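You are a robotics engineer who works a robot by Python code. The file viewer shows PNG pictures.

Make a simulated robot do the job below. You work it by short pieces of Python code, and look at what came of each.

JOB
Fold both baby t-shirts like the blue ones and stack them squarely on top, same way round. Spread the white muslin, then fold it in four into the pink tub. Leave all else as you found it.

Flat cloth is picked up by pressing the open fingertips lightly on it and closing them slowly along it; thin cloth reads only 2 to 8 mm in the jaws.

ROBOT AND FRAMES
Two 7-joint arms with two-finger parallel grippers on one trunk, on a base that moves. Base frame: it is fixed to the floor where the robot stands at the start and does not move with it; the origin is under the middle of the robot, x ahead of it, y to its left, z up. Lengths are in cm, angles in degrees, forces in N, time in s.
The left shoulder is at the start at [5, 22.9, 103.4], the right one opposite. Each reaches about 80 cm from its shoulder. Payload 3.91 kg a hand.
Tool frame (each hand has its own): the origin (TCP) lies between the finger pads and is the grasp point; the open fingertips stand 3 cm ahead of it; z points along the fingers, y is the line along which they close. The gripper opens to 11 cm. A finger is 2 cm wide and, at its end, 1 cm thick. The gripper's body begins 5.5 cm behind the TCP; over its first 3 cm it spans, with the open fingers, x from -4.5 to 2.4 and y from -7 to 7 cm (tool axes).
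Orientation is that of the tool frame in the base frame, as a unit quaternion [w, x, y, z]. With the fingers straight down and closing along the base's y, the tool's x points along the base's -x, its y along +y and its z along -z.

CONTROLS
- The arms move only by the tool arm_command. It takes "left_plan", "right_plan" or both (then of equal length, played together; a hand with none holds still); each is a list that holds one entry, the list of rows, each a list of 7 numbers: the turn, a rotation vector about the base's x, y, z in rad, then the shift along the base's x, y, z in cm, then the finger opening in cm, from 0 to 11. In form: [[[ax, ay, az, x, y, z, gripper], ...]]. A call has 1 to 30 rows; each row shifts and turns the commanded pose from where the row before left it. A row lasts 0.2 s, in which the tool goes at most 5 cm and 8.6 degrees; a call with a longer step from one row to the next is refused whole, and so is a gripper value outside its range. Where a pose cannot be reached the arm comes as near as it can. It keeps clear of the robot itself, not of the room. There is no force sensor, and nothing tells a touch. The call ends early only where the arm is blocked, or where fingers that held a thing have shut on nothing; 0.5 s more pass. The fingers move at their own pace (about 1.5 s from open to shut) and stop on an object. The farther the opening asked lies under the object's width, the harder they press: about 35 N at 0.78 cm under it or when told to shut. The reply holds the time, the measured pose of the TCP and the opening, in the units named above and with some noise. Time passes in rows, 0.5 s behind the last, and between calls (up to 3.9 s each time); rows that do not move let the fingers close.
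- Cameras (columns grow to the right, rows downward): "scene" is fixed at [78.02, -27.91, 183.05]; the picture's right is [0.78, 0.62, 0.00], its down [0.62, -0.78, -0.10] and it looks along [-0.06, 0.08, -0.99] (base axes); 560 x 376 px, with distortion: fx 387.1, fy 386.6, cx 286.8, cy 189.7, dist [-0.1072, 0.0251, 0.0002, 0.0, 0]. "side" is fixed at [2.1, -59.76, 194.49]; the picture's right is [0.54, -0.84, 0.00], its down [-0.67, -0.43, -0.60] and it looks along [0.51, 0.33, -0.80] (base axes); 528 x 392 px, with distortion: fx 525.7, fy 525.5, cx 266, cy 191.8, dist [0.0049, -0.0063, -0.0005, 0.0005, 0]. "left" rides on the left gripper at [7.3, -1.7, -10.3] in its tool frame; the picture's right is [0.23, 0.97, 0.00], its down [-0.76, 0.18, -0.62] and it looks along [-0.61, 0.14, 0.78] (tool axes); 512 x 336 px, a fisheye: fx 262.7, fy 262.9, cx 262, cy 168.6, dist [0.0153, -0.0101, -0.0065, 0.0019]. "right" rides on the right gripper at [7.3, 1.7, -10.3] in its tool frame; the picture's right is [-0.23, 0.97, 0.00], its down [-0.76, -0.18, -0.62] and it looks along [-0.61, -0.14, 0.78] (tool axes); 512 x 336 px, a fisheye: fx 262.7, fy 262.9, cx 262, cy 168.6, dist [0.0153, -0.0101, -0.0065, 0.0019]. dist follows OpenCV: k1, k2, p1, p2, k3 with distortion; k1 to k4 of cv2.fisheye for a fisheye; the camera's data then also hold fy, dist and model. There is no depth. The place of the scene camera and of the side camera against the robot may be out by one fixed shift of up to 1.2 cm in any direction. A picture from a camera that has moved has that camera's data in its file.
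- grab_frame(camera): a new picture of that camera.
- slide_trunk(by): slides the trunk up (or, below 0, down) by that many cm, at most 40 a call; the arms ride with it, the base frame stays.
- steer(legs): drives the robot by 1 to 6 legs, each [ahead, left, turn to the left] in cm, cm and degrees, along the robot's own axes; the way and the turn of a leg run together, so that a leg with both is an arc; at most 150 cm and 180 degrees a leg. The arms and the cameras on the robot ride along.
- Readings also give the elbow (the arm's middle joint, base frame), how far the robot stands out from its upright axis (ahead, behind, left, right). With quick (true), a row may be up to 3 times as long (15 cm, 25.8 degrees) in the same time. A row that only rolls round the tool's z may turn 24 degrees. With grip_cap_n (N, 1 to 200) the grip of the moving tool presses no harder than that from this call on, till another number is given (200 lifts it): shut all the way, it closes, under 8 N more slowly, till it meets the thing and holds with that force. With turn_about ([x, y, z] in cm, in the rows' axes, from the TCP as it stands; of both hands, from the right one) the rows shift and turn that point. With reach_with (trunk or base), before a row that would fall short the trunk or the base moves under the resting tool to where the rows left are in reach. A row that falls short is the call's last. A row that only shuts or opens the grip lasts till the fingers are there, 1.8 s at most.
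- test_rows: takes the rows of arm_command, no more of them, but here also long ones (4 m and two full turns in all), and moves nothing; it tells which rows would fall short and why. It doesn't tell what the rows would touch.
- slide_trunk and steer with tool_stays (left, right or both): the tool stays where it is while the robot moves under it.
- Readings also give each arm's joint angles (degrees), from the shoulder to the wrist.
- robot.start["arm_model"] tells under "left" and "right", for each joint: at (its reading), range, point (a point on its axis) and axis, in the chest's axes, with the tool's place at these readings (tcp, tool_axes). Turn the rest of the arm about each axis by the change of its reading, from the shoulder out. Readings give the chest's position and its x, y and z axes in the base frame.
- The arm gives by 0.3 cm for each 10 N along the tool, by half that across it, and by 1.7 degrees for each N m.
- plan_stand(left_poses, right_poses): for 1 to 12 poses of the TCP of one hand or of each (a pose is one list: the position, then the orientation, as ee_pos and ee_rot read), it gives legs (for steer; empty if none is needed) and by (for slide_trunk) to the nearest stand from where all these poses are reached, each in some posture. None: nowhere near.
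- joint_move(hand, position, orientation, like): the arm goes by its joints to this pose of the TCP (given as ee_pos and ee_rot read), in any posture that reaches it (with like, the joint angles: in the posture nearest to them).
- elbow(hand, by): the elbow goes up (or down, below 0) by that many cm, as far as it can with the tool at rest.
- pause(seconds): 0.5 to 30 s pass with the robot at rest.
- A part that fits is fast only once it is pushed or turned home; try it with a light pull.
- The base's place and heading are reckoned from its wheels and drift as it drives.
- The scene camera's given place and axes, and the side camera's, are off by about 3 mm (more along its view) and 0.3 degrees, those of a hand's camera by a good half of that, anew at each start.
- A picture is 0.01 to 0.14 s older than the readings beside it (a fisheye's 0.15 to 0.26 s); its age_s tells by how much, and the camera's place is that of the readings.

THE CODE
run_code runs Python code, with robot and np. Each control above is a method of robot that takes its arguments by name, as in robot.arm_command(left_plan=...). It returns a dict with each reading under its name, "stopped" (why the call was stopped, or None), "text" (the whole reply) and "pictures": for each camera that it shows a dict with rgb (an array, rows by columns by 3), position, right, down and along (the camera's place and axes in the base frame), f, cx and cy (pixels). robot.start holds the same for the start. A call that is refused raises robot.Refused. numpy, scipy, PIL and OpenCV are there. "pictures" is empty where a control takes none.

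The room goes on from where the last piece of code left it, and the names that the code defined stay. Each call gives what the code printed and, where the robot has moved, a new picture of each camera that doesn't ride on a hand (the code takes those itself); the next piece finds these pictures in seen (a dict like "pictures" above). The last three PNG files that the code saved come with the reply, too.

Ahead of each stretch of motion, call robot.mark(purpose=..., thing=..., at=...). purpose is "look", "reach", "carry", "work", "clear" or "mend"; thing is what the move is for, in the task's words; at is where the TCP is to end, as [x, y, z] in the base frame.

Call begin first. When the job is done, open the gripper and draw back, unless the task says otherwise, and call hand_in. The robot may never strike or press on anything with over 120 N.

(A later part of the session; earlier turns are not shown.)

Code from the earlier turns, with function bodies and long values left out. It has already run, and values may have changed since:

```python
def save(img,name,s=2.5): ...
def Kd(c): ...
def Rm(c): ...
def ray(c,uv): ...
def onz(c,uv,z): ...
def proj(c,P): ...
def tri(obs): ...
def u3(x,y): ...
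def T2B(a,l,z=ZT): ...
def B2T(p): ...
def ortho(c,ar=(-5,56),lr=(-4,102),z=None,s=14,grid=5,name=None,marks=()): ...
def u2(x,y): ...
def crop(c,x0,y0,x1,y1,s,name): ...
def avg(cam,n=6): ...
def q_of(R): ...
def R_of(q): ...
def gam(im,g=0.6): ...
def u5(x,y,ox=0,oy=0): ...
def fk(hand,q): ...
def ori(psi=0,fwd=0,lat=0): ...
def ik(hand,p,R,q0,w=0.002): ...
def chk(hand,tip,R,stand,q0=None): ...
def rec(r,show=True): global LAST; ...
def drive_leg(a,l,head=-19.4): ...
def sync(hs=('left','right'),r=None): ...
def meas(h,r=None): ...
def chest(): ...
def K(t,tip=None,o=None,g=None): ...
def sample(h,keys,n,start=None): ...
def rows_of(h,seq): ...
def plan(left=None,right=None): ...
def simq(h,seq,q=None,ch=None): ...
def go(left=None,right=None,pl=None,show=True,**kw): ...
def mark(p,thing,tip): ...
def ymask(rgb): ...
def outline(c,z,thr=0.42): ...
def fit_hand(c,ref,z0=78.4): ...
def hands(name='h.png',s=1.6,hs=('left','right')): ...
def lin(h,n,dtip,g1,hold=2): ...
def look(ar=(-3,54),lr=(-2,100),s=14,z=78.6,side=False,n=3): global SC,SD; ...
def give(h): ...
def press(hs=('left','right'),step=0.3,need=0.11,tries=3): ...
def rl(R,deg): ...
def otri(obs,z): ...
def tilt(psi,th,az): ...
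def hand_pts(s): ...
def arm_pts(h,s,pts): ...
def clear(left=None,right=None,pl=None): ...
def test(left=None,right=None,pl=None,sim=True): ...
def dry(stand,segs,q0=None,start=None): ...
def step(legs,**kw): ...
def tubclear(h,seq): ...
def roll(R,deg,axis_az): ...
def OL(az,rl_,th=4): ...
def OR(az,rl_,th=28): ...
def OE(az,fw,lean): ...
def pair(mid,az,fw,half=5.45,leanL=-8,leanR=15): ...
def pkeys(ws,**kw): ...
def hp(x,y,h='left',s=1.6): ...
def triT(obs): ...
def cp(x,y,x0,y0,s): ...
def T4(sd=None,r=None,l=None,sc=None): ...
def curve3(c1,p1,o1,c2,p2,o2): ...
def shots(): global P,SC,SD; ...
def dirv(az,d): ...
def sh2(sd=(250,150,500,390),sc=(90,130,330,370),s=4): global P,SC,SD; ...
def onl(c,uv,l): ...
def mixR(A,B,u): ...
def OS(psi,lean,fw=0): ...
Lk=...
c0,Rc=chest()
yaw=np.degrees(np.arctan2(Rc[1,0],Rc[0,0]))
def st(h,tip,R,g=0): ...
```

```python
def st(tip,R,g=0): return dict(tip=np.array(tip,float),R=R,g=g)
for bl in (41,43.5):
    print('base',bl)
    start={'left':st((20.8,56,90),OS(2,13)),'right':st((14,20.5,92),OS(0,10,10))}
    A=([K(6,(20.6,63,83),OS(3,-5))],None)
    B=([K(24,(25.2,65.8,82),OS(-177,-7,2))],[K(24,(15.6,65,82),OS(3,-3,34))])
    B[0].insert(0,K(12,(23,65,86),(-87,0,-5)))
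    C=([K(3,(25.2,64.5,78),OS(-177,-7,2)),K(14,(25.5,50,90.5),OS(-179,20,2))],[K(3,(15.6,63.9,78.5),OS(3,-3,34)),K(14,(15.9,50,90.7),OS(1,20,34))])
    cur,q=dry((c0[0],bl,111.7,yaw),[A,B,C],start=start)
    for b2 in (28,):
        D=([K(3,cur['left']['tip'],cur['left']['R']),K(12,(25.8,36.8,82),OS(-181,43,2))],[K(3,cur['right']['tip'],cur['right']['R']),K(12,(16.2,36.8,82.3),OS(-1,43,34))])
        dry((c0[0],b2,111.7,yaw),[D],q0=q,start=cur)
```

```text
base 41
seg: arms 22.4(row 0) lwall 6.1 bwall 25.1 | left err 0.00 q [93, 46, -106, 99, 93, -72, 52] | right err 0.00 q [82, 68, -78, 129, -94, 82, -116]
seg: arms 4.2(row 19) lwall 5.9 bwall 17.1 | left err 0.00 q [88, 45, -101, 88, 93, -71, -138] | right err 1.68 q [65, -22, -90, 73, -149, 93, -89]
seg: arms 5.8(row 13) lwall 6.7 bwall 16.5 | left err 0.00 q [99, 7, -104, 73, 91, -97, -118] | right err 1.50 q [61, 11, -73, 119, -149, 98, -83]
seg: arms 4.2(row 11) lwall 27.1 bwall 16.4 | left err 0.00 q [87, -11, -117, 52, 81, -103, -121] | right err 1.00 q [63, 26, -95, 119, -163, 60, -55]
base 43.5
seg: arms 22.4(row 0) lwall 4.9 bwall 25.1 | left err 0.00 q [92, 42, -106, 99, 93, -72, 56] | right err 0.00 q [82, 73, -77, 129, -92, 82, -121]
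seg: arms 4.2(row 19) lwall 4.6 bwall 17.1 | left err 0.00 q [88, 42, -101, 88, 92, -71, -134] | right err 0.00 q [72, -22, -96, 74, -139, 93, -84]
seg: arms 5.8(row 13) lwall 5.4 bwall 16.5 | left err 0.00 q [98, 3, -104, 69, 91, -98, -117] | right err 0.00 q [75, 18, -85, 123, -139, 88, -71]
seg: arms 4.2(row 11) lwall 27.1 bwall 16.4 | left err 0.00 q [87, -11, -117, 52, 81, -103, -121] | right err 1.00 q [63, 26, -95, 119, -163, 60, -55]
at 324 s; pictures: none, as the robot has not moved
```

```python
start={'left':st((20.8,56,90),OS(2,13)),'right':st((14,20.5,92),OS(0,10,10))}
A=([K(6,(20.6,63,83),OS(3,-5))],None)
for thR in (30,34):
  B=([K(16,(25.2,65.8,82),OS(3,-7,0))],[K(16,(15.6,65,82),OS(3,-2,thR))])
  C=([K(3,(25.2,64.5,78),OS(3,-7,0)),K(14,(25.5,50,90.5),OS(1,20,0))],[K(3,(15.6,63.9,78.5),OS(3,-2,thR)),K(14,(15.9,50,90.7),OS(1,20,thR))])
  cur,q=dry((c0[0],43.5,111.7,yaw),[A,B,C],start=start)
  for b2 in (28,31):
    D=([K(3,cur['left']['tip'],cur['left']['R']),K(12,(25.8,36.8,82),OS(-1,42,0))],[K(3,cur['right']['tip'],cur['right']['R']),K(12,(16.2,36.8,82.3),OS(-1,40,thR))])
    dry((c0[0],b2,111.7,yaw),[D],q0=q,start=cur)
```

```text
seg: arms 22.4(row 0) lwall 4.9 bwall 25.1 | left err 0.00 q [92, 42, -106, 99, 93, -72, 56] | right err 0.00 q [82, 73, -77, 129, -92, 82, -121]
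seg: arms 0.3(row 12) lwall 4.9 bwall 20.9 | left err 0.00 q [90, 41, -104, 86, 96, -71, 44] | right err 0.00 q [76, -22, -98, 73, -131, 89, -83]
seg: arms 1.4(row 4) lwall 6.0 bwall 20.4 | left err 0.00 q [100, 2, -107, 67, 96, -97, 61] | right err 0.00 q [81, 20, -88, 121, -132, 83, -71]
seg: arms 1.4(row 11) lwall 27.8 bwall 20.4 | left err 0.00 q [88, -12, -120, 50, 85, -102, 58] | right err 0.00 q [64, 26, -95, 119, -160, 59, -58]
seg: arms 1.4(row 11) lwall 27.0 bwall 20.4 | left err 0.00 q [86, -19, -120, 41, 86, -103, 55] | right err 0.00 q [64, 32, -94, 122, -159, 57, -60]
seg: arms 22.4(row 0) lwall 4.9 bwall 25.1 | left err 0.00 q [92, 42, -106, 99, 93, -72, 56] | right err 0.00 q [82, 73, -77, 129, -92, 82, -121]
seg: arms 0.8(row 12) lwall 4.9 bwall 20.9 | left err 0.00 q [90, 41, -104, 86, 96, -71, 44] | right err 0.00 q [76, -22, -99, 74, -135, 90, -81]
seg: arms 2.1(row 5) lwall 6.0 bwall 20.4 | left err 0.00 q [100, 2, -107, 67, 96, -97, 61] | right err 0.00 q [81, 19, -90, 123, -137, 85, -67]
seg: arms 2.1(row 11) lwall 27.8 bwall 20.4 | left err 0.00 q [88, -12, -120, 50, 85, -102, 58] | right err 0.43 q [77, 22, -108, 119, -163, 60, -42]
seg: arms 2.1(row 11) lwall 27.0 bwall 20.4 | left err 0.00 q [86, -19, -120, 41, 86, -103, 55] | right err 0.55 q [59, 31, -91, 123, -163, 62, -61]
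at 324 s; pictures: none, as the robot has not moved
```

```python
mark('mend','green t-shirt',(20.7,62.5,83))
go([K(3,(21,43.5,88.7),OS(0,32)),K(6,(21.1,47,90.3),OS(1,18))],show=False)
step([[0.35,9.3,0]])
sh2(sd=(200,120,400,300),sc=(190,110,410,300),s=4)
```

```text
t 327.4 stop None base [26.65, -11.49, -16.5] out [52.0, 30.0, 37.0, 58.0] chest z 111.73
  left tip [21.03 56.09 90.28] gap 0.37 q [102.9, 17.5, -107.9, 89.6, 95.7, -92.8, 67.6] elbow [  7.  75. 118.]
  right tip [13.92 20.16 91.99] gap 4.56 q [81.8, 73.3, -77.5, 128.6, -92.1, 81.3, -121.3] elbow [ -8.  -8. 111.]
stand [-26.1  43.1] heading -16.5
at 327 s; pictures: scene, side, h.png, c2.png, c1.png
```

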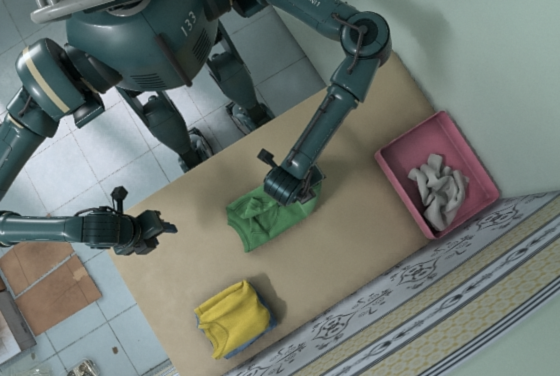

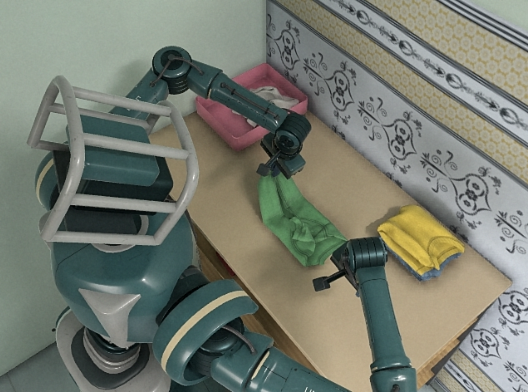

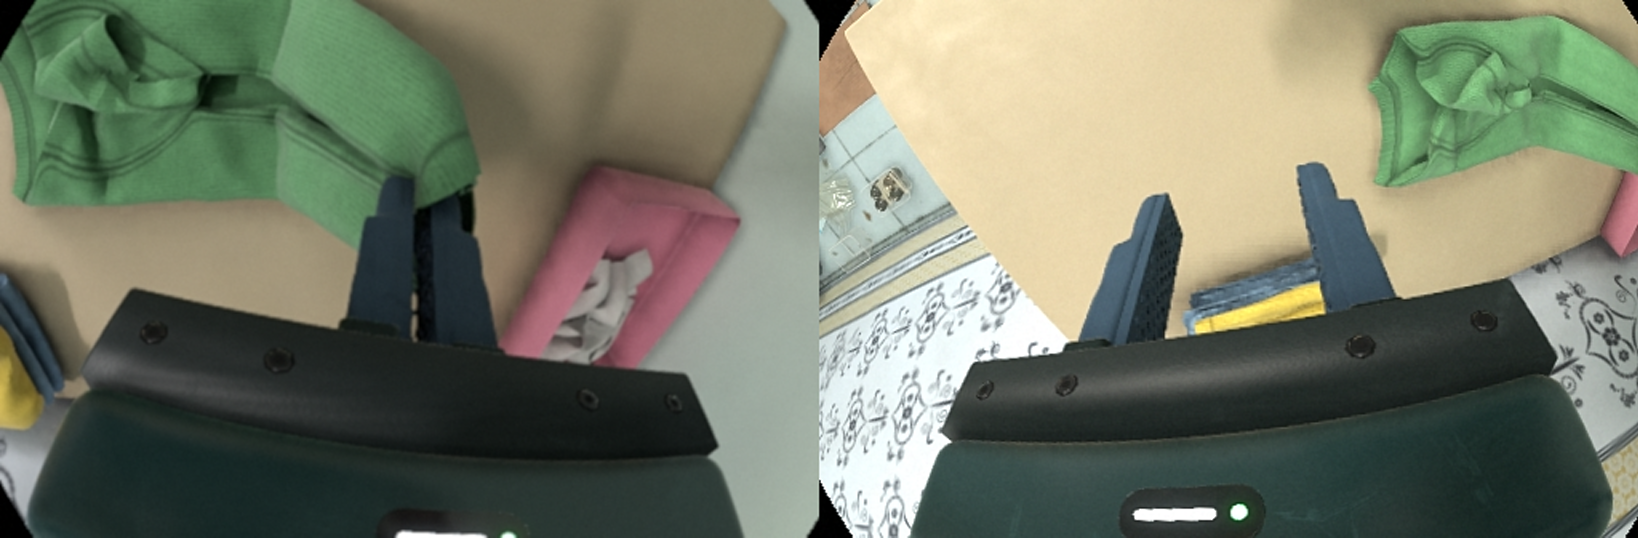

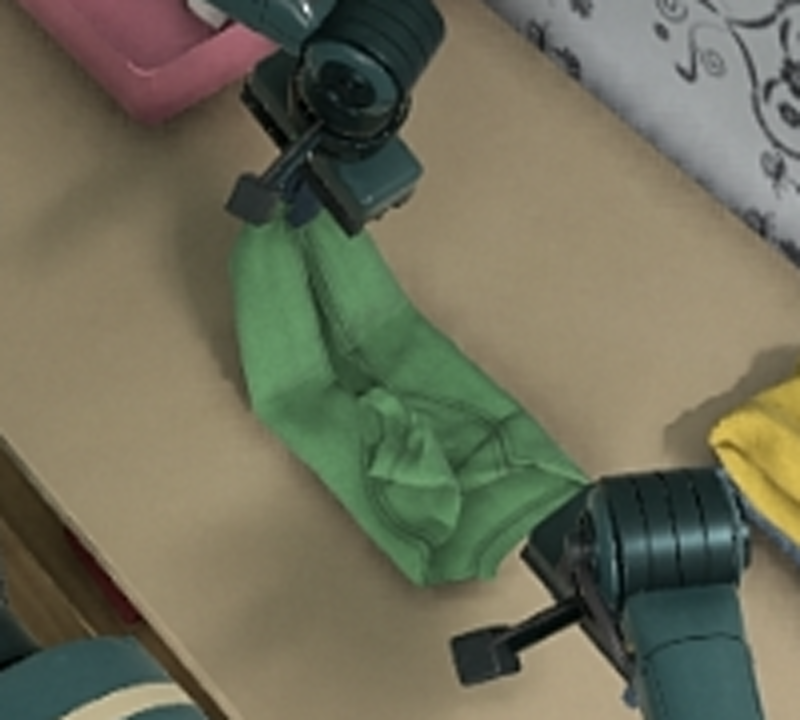

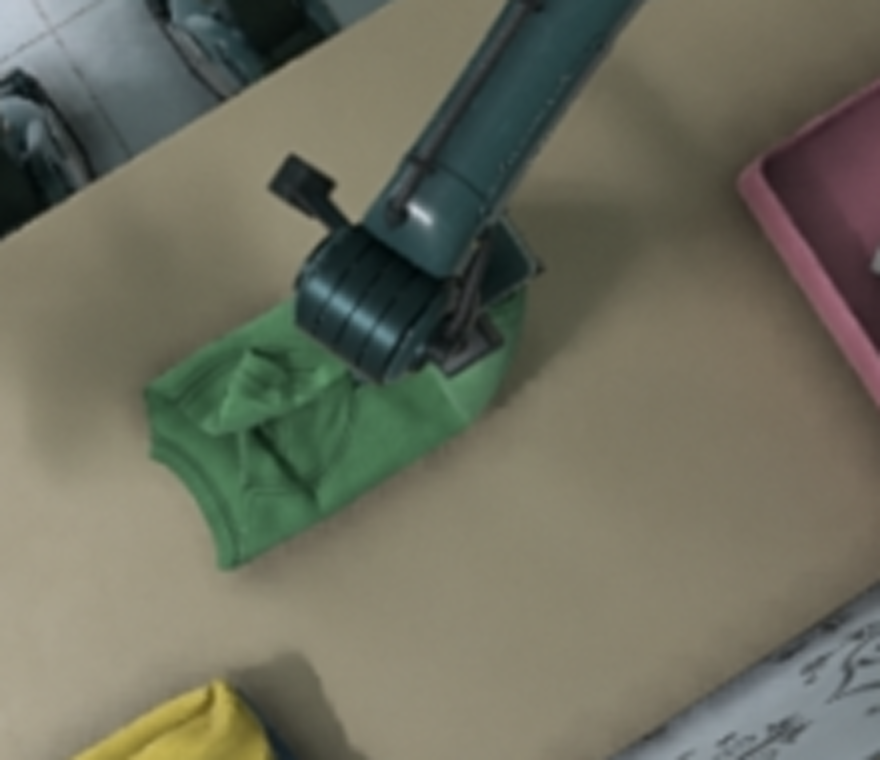

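```python
Lk=[K(3,(20.9,60.2,87.3),OS(2,26)),K(7,(20.7,63.0,83.2),OS(3,18))]
test(Lk); go(Lk)
sh2(sd=(200,120,400,300),sc=(190,110,410,300),s=4)
```

```text
left rows 7 max step 1.78 max turn 2.8
  ik err 0.0 end q [  98.   27. -114.   94.   88.  -85.   66.] elbow l range 75 80 end elbow [  6.  80. 115.]
every row is in reach
clear: arms 20.3 (row 0), left wall 12.1, back wall 24.8, lowest body z 89.4
t 329.3 stop None base [26.65, -11.48, -16.5] out [52.0, 30.0, 42.0, 58.0] chest z 111.69
  left tip [20.63 63.07 83.24] gap 0.37 q [97.9, 26.8, -114.4, 94.0, 88.5, -85.2, 66.6] elbow [  6.  80. 115.]
  right tip [13.9  20.18 91.99] gap 4.56 q [81.9, 73.3, -77.4, 128.6, -92.1, 81.4, -121.3] elbow [ -8.  -8. 111.]
   left meas-cmd [-0.07  0.07  0.04] ang 0.3
at 329 s; pictures: scene, side, h.png, c2.png, c1.png
```

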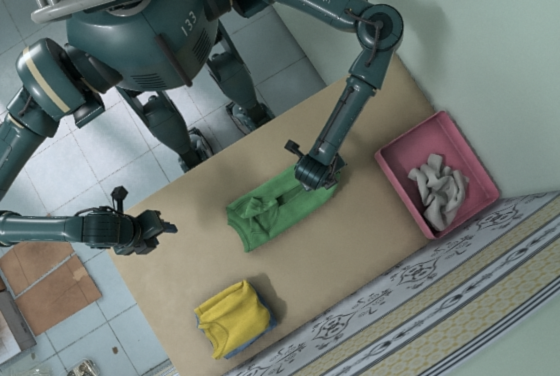

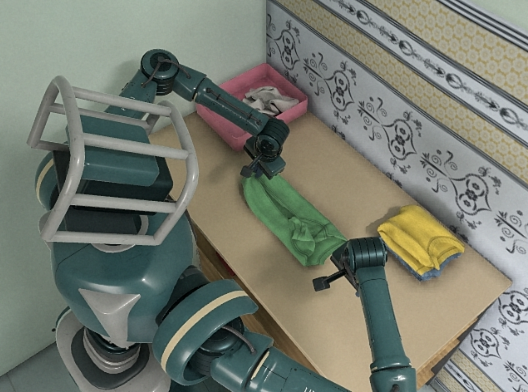

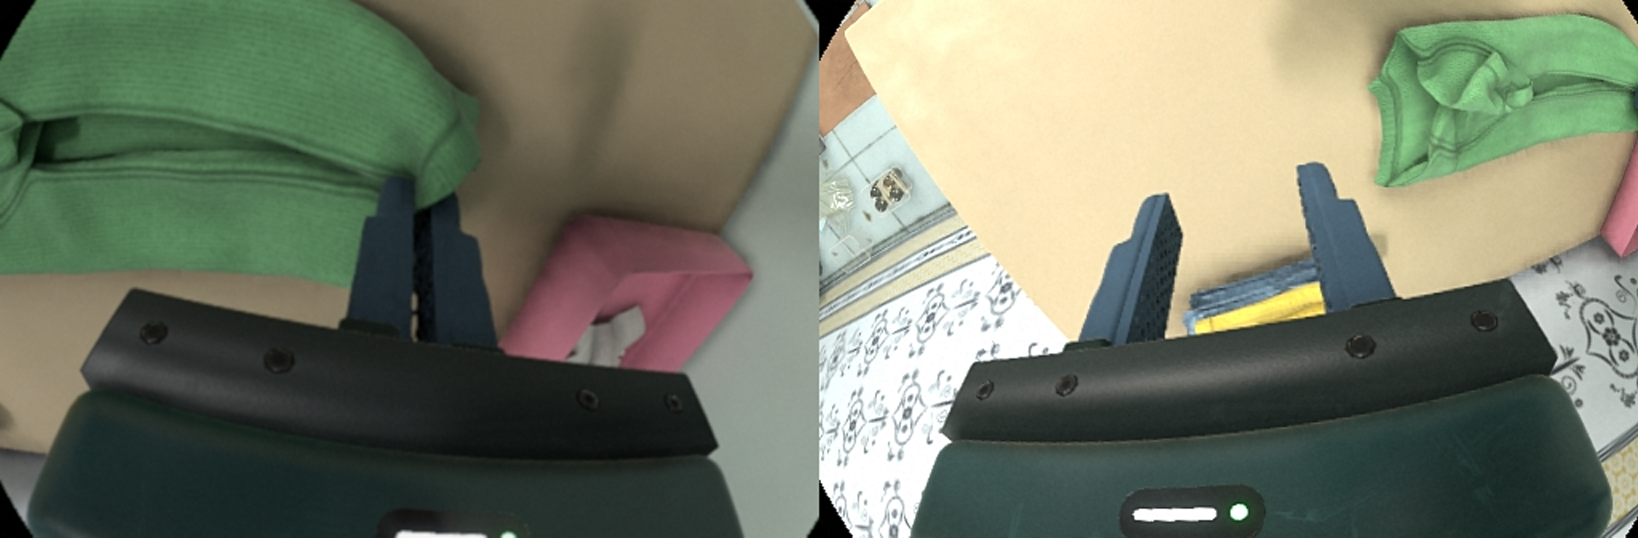

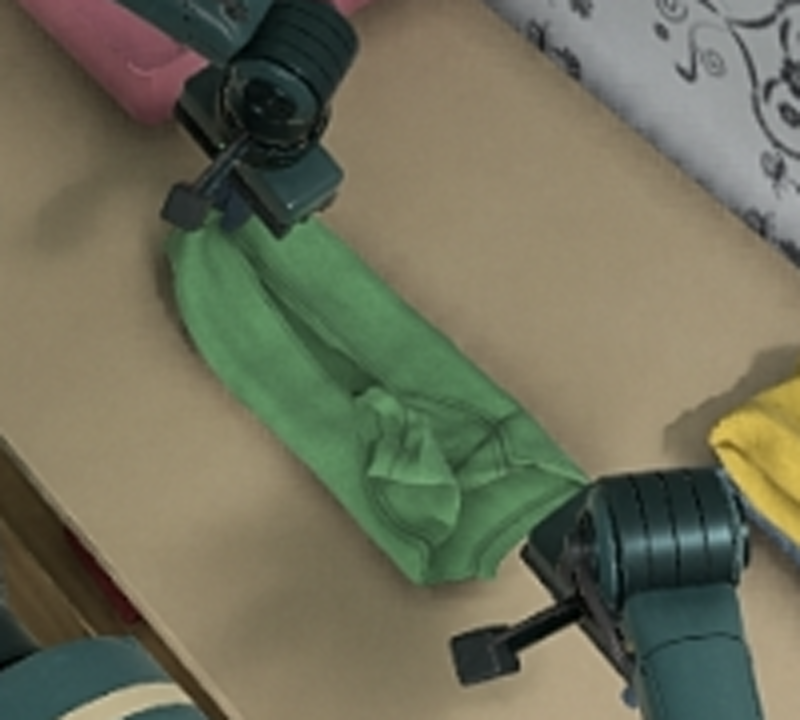

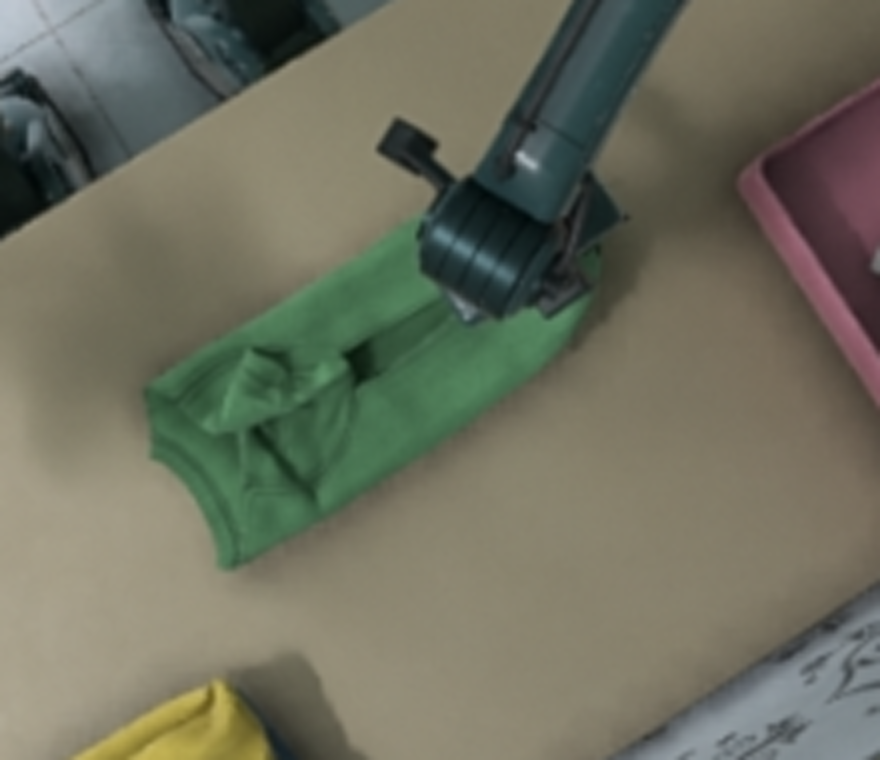

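```python
go([K(2,(20.7,62.8,84.0),OS(3,18),0.6),K(4,(20.7,63.2,84.3),OS(3,14),3.0),K(6,(21,63.5,87),OS(-8,8),3.0)])
look(ar=(2,36),lr=(28,72),s=26,z=79.3,side=True); P=hands('h.png')
```

```text
t 331.0 stop None base [26.65, -11.47, -16.5] out [52.0, 30.0, 46.0, 58.0] chest z 111.69
  left tip [21.01 63.55 87.05] gap 2.98 q [100.5, 35.6, -109.1, 98.5, 91.5, -82.3, 51.2] elbow [  3.  84. 116.]
  right tip [13.91 20.19 91.99] gap 4.56 q [81.8, 73.3, -77.4, 128.6, -92.1, 81.3, -121.3] elbow [ -8.  -8. 111.]
   left meas-cmd [0.01 0.05 0.05] ang 0.3
at 331 s; pictures: scene, side, o1.png, o2.png, h.png
```

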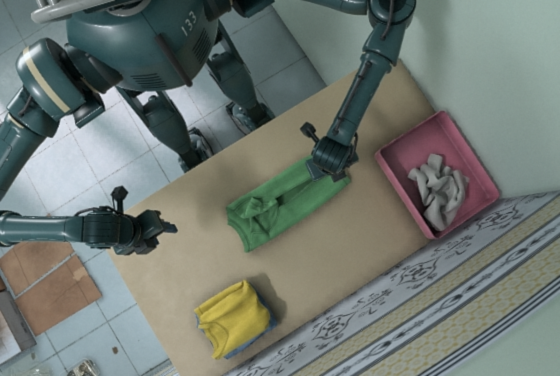

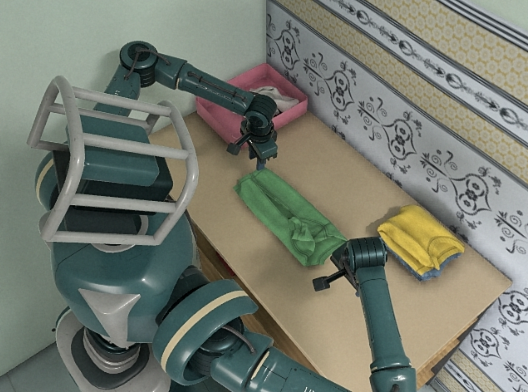

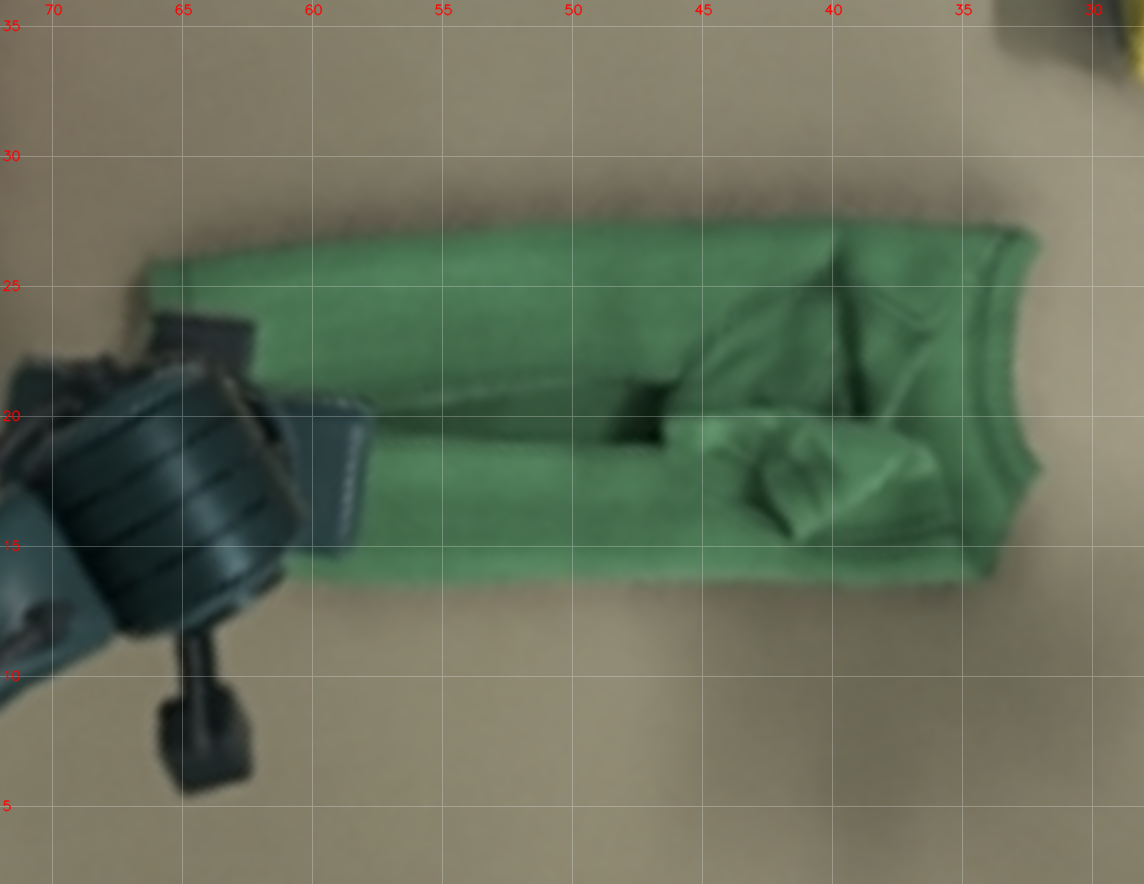

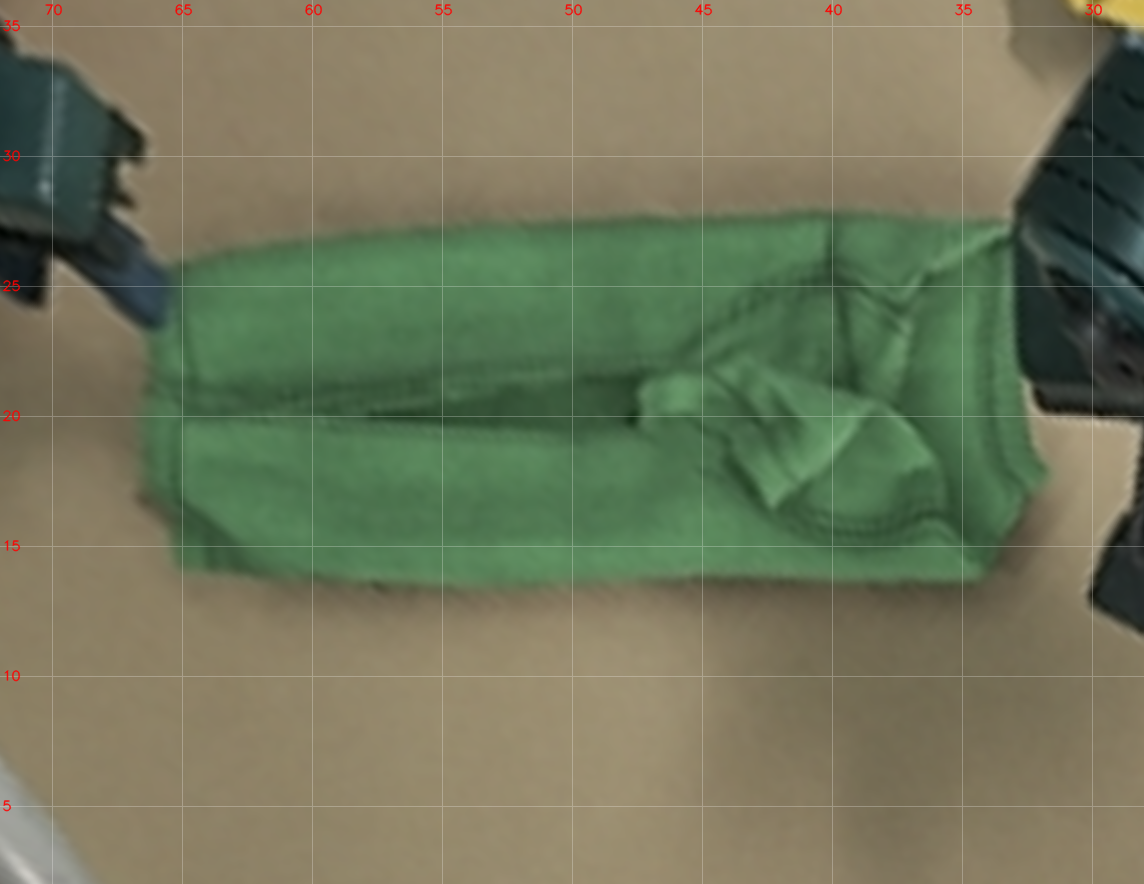

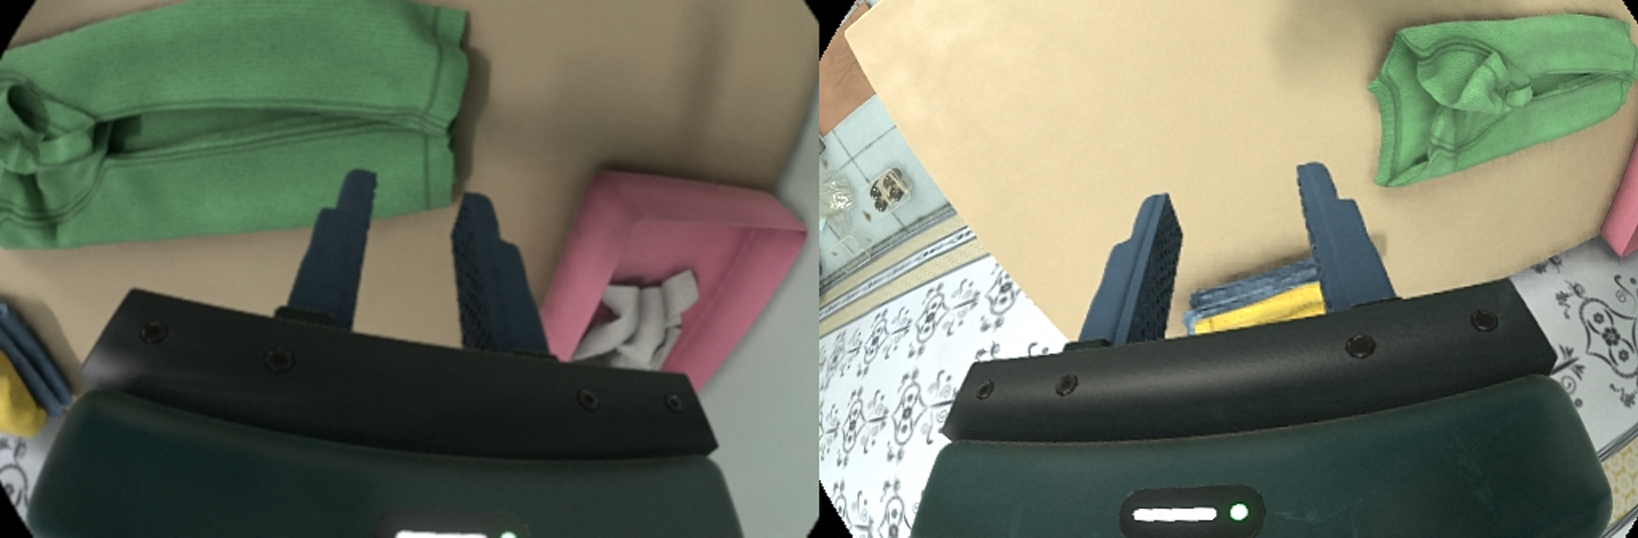

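```python
RLh=OS(-176,-7,0); RRh=OS(4,-3,30)
Lk=[K(10,(24,65,86),(-85,0,0)),K(22,(25.1,65.7,82),RLh,3.0)]
Rk=[K(10,(15,45,89),OS(2,4,22)),K(22,(16.7,64.5,82.3),RRh,3.0)]
test(Lk,Rk); print(tubclear('left',plan(Lk,Rk)['left']))
pl=plan(Lk,Rk); s=dict(pl['right'][-1]); seq=pl['right']+[dict(tip=s['tip']+[0,0.2*i/3,-3.9*i/3],R=s['R'],g=3) for i in (1,2,3)]
print(robot.test_rows(right_plan=[rows_of('right',seq)])['text'])
```

```text
left rows 22 max step 0.46 max turn 7.7
  ik err 0.0 end q [  89.   41. -103.   86.   95.  -72. -135.] elbow l range 84 87 end elbow [  2.  86. 111.]
right rows 22 max step 2.88 max turn 1.3
  ik err 0.0 end q [  78.  -21.  -99.   72. -129.   87.  -85.] elbow l range -7 35 end elbow [  7.  35. 106.]
every row is in reach
clear: arms 3.9 (row 18), left wall 5.6, back wall 16.8, lowest body z 88.0
4.6
right hand would fall short: row 19, 20, 21, 22, 23, 24, 25 (row 19: the arm would meet the other arm; short by 1.6 cm and 1.0 degrees; another posture of the arm reaches the last pose; with reach_with the robot looks for a place from which the rows are in reach)
at 331 s; pictures: scene, side
```

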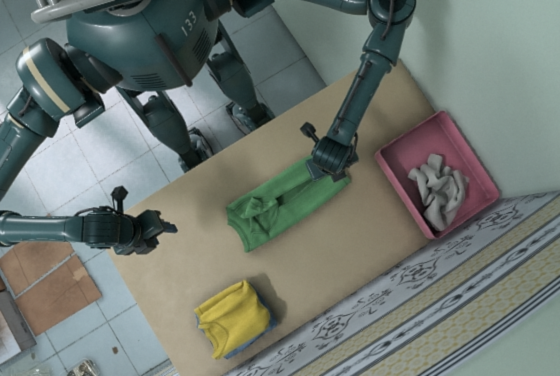

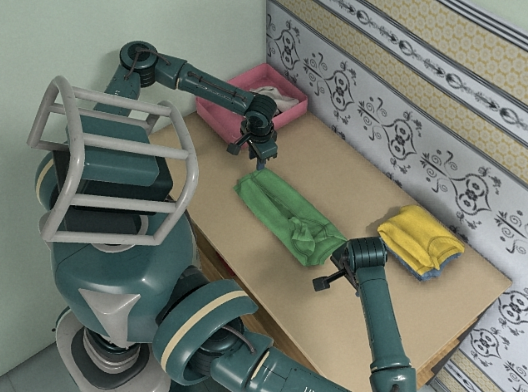

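```python
Lk2=Lk+[K(26,(25.1,65.8,77.9))]; Rk2=Rk+[K(26,(16.7,64.8,78.4))]
test(Lk2,Rk2)
```

```text
left rows 26 max step 1.21 max turn 7.7
  ik err 0.0 end q [  85.   40. -104.   83.   93.  -67. -136.] elbow l range 84 87 end elbow [  2.  86. 109.]
right rows 26 max step 2.88 max turn 1.3
  ik err 0.0 end q [  71.  -22.  -99.   67. -136.   86.  -87.] elbow l range -7 35 end elbow [  6.  35. 102.]
every row is in reach
clear: arms 2.6 (row 17), left wall 5.6, back wall 16.8, lowest body z 84.1
at 331 s; pictures: scene, side
```

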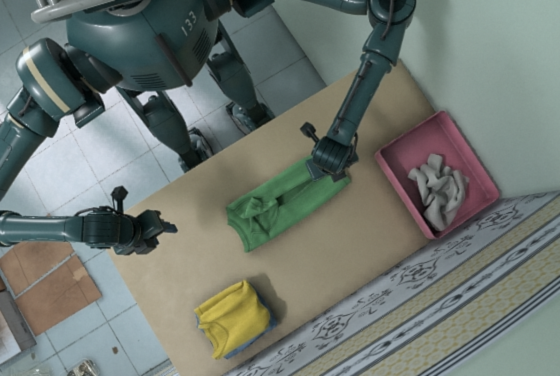

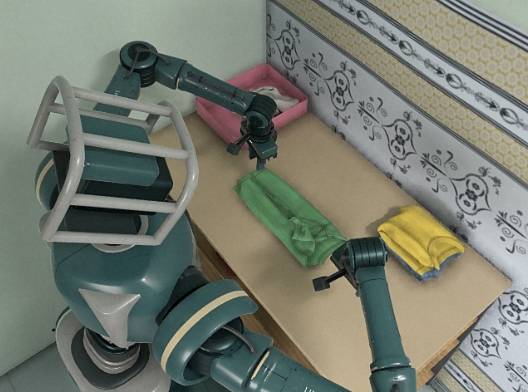

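```python
mark('reach','green t-shirt',(25.1,65.8,78))
go(Lk,Rk)
PR=avg('right',3); PL=avg('left',3)
a=ortho(PR,(10,30),(56,72),z=78.7,s=44,grid=1); b=ortho(PL,(10,30),(56,72),z=78.6,s=44,grid=1)
save(np.hstack([b,a]),'o1.png',1); save(np.hstack([PL['rgb'],PR['rgb']]),'h.png',1.6)
```

```text
t 335.9 stop None base [26.65, -11.48, -16.5] out [62.0, 30.0, 49.0, 30.0] chest z 111.43
  left tip [25.11 65.7  82.01] gap 2.98 q [89.3, 41.2, -102.7, 86.2, 95.3, -71.9, -135.1] elbow [  2.  87. 111.]
  right tip [16.7  64.51 82.28] gap 2.96 q [79.6, -21.4, -99.6, 71.6, -127.2, 86.9, -84.6] elbow [  7.  35. 106.]
   left meas-cmd [0.01 0.   0.01] ang 0.2
   right meas-cmd [ 0.    0.01 -0.02] ang 0.2
at 336 s; pictures: scene, side, o1.png, h.png
```

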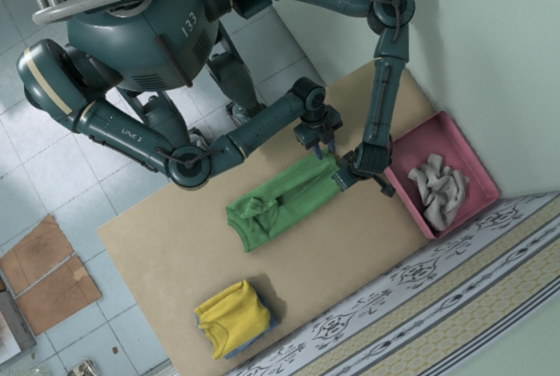

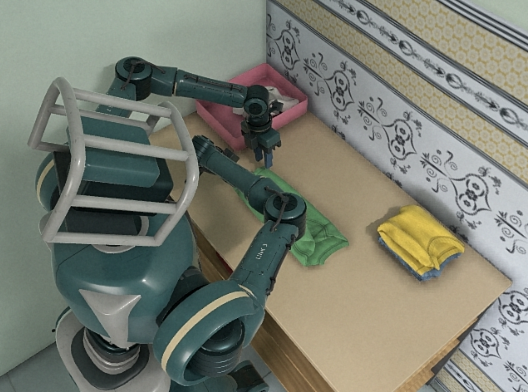

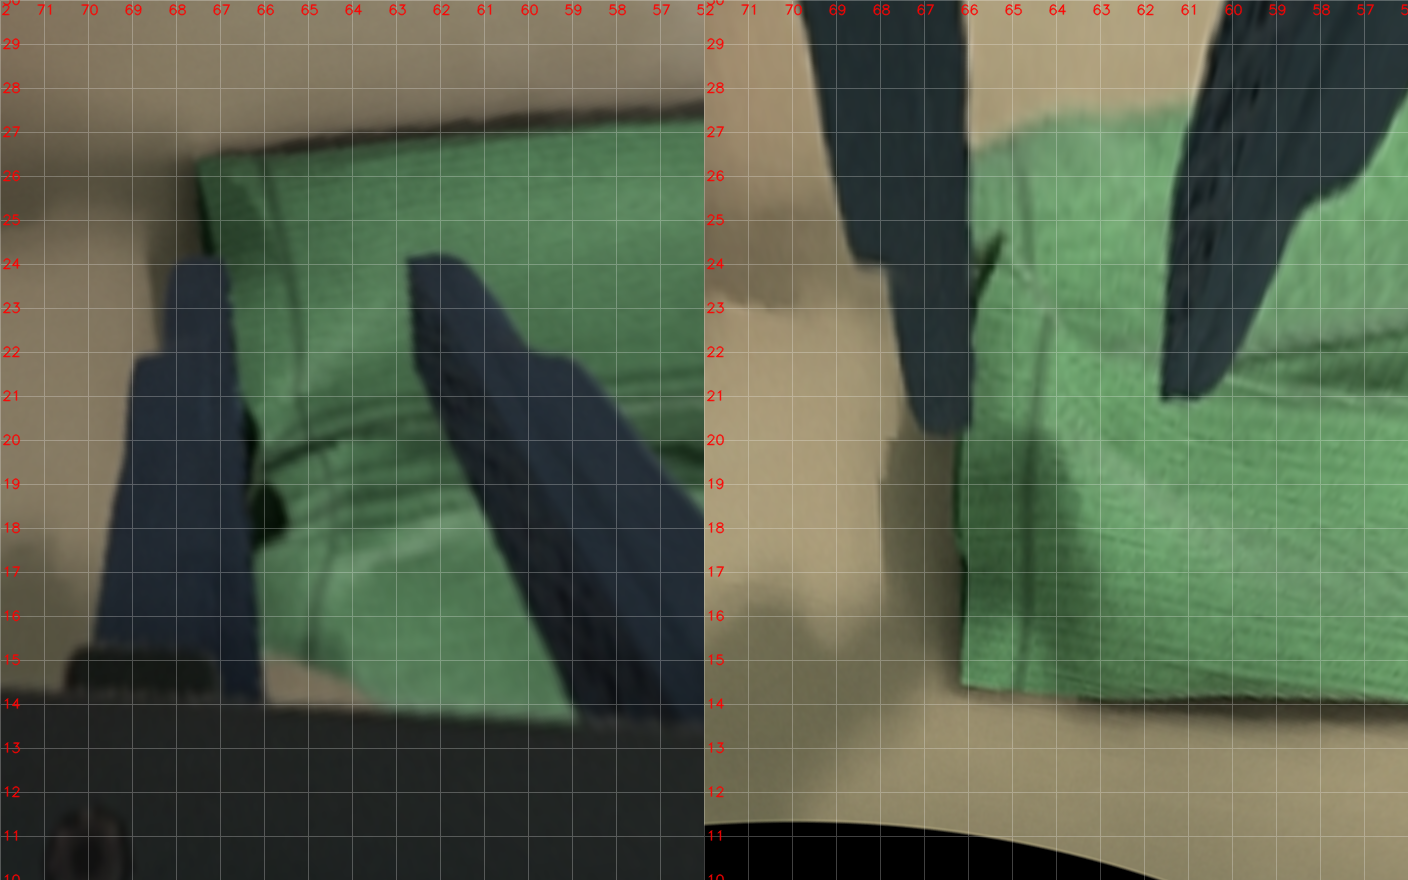

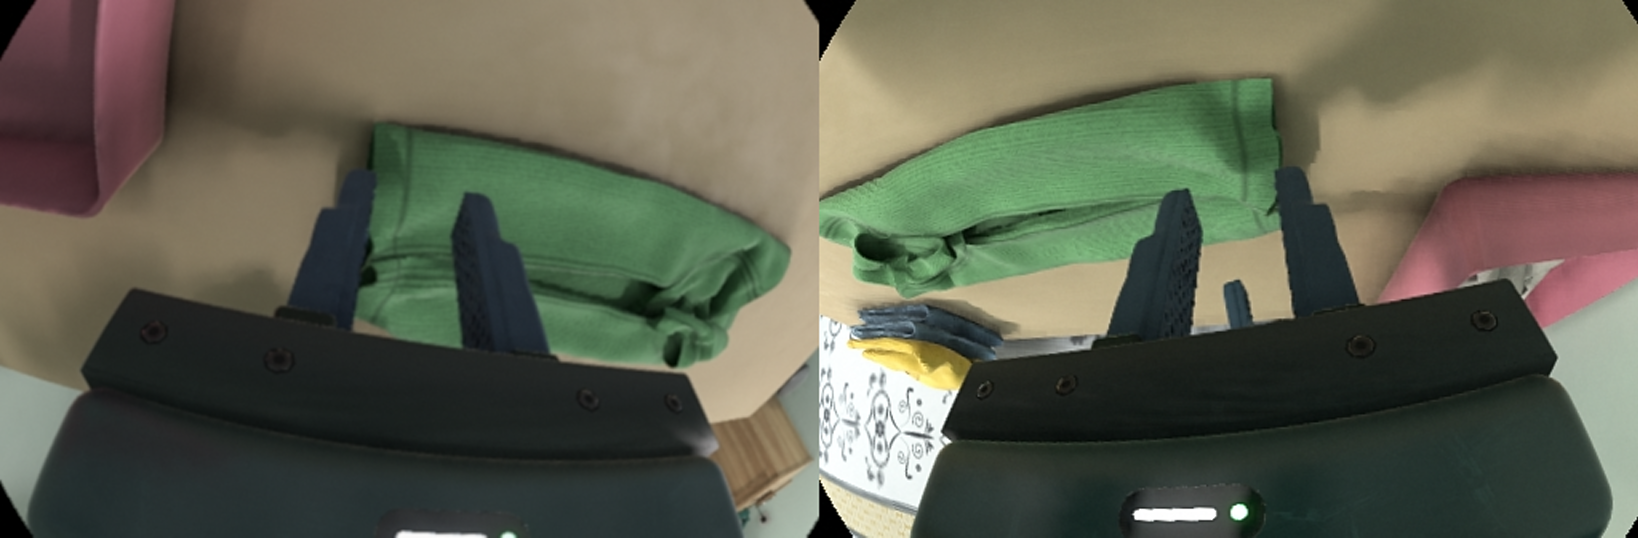

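```python
mark('reach','green t-shirt hem corners',(25.1,66.1,78))
go([K(3,(25.1,66.1,78.1),RLh,3.0)],[K(3,(16.5,64.9,78.45),RRh,3.0)])
press(('left','right'),step=0.25,need=0.11,tries=3)
P=hands('h.png')
```

```text
t 337.0 stop None base [26.65, -11.47, -16.5] out [62.0, 30.0, 48.0, 30.0] chest z 111.65
  left tip [25.16 66.13 78.09] gap 2.98 q [85.5, 40.1, -104.7, 83.4, 93.6, -67.3, -136.3] elbow [  2.  86. 109.]
  right tip [16.49 64.9  78.47] gap 2.96 q [74.4, -22.9, -102.8, 67.3, -131.0, 83.7, -84.4] elbow [  6.  36. 104.]
   left meas-cmd [ 0.06  0.03 -0.01] ang 0.2
   right meas-cmd [-0.01 -0.    0.02] ang 0.3
{'left': (0.26, array([25.12, 66.1 , 77.86])), 'right': (0.22, array([16.48, 64.9 , 78.42]))}
at 338 s; pictures: scene, side, h.png
```

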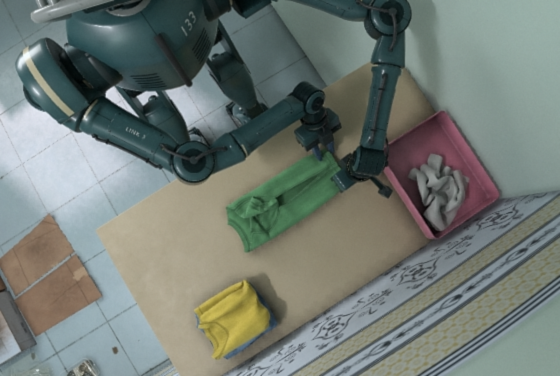

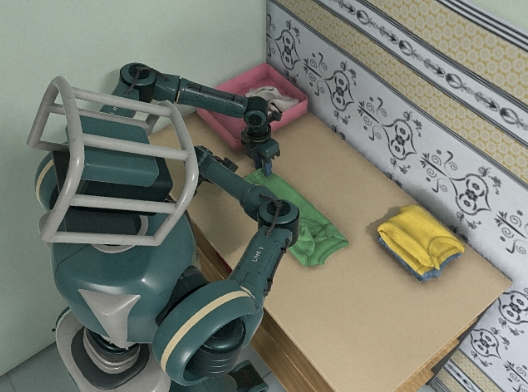

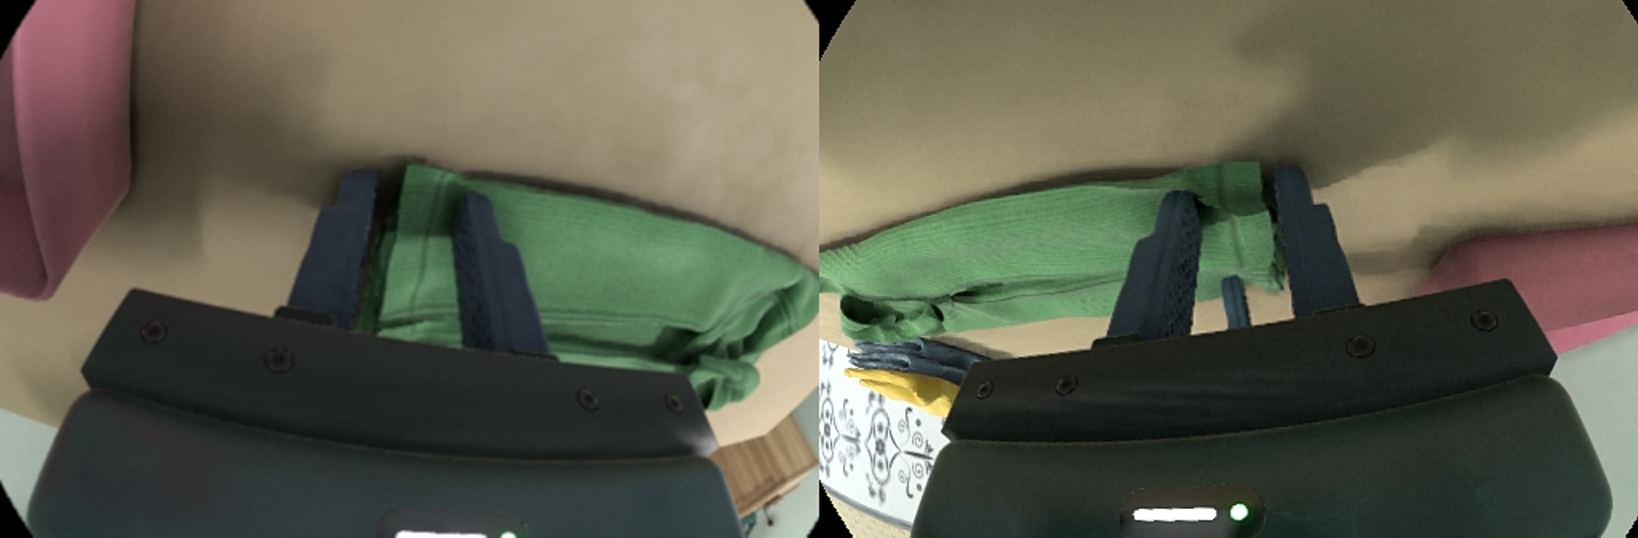

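```python
mark('work','green t-shirt: fold in half',(25.4,50,90))
go(pl={'left':lin('left',6,(-0.05,-1.2,0.05),0,2),'right':lin('right',6,(0.05,-1.2,0.1),0,2)})
Lk=[K(2,(25.1,64.0,80.5),OS(-176.5,-6,0)),K(3,(25.1,63.2,82.5),OS(-177,-4,0))]
Rk=[K(2,(16.5,62.9,80.9),OS(3.5,-3,30)),K(3,(16.5,62.3,82.9),OS(3,-2,30))]
test(Lk,Rk); go(Lk,Rk)
sh2()
```

```text
t 339.8 stop None base [26.66, -11.47, -16.5] out [62.0, 30.0, 48.0, 30.0] chest z 111.65
  left tip [25.14 64.93 77.92] gap 0.63 q [84.9, 38.8, -104.3, 83.3, 93.4, -67.0, -135.1] elbow [  3.  86. 109.]
  right tip [16.46 63.81 78.51] gap 0.56 q [74.9, -20.3, -102.9, 71.3, -131.2, 83.8, -83.2] elbow [  7.  35. 104.]
   left meas-cmd [0.09 0.03 0.27] ang 0.3
   right meas-cmd [-0.09  0.11  0.21] ang 0.3
left rows 3 max step 2.2 max turn 2.1
  ik err 0.0 end q [  90.   37. -104.   86.   94.  -74. -131.] elbow l range 85 85 end elbow [  3.  85. 111.]
right rows 3 max step 2.1 max turn 1.1
  ik err 0.0 end q [  79.  -17.  -98.   79. -129.   89.  -82.] elbow l range 33 34 end elbow [  8.  33. 106.]
every row is in reach
clear: arms 4.9 (row 2), left wall 6.7, back wall 16.7, lowest body z 85.1
t 341.5 stop None base [26.65, -11.47, -16.5] out [62.0, 30.0, 47.0, 30.0] chest z 111.65
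  left tip [25.12 63.16 82.44] gap 0.31 q [89.7, 36.7, -102.8, 86.0, 93.3, -73.9, -131.0] elbow [  3.  85. 111.]
  right tip [16.5  62.25 82.91] gap 0.31 q [79.8, -16.4, -98.9, 79.3, -128.1, 88.4, -81.5] elbow [  9.  33. 106.]
   left meas-cmd [ 0.02 -0.04 -0.06] ang 0.2
   right meas-cmd [ 0.   -0.05  0.01] ang 0.1
at 342 s; pictures: scene, side, h.png, c2.png, c1.png
```

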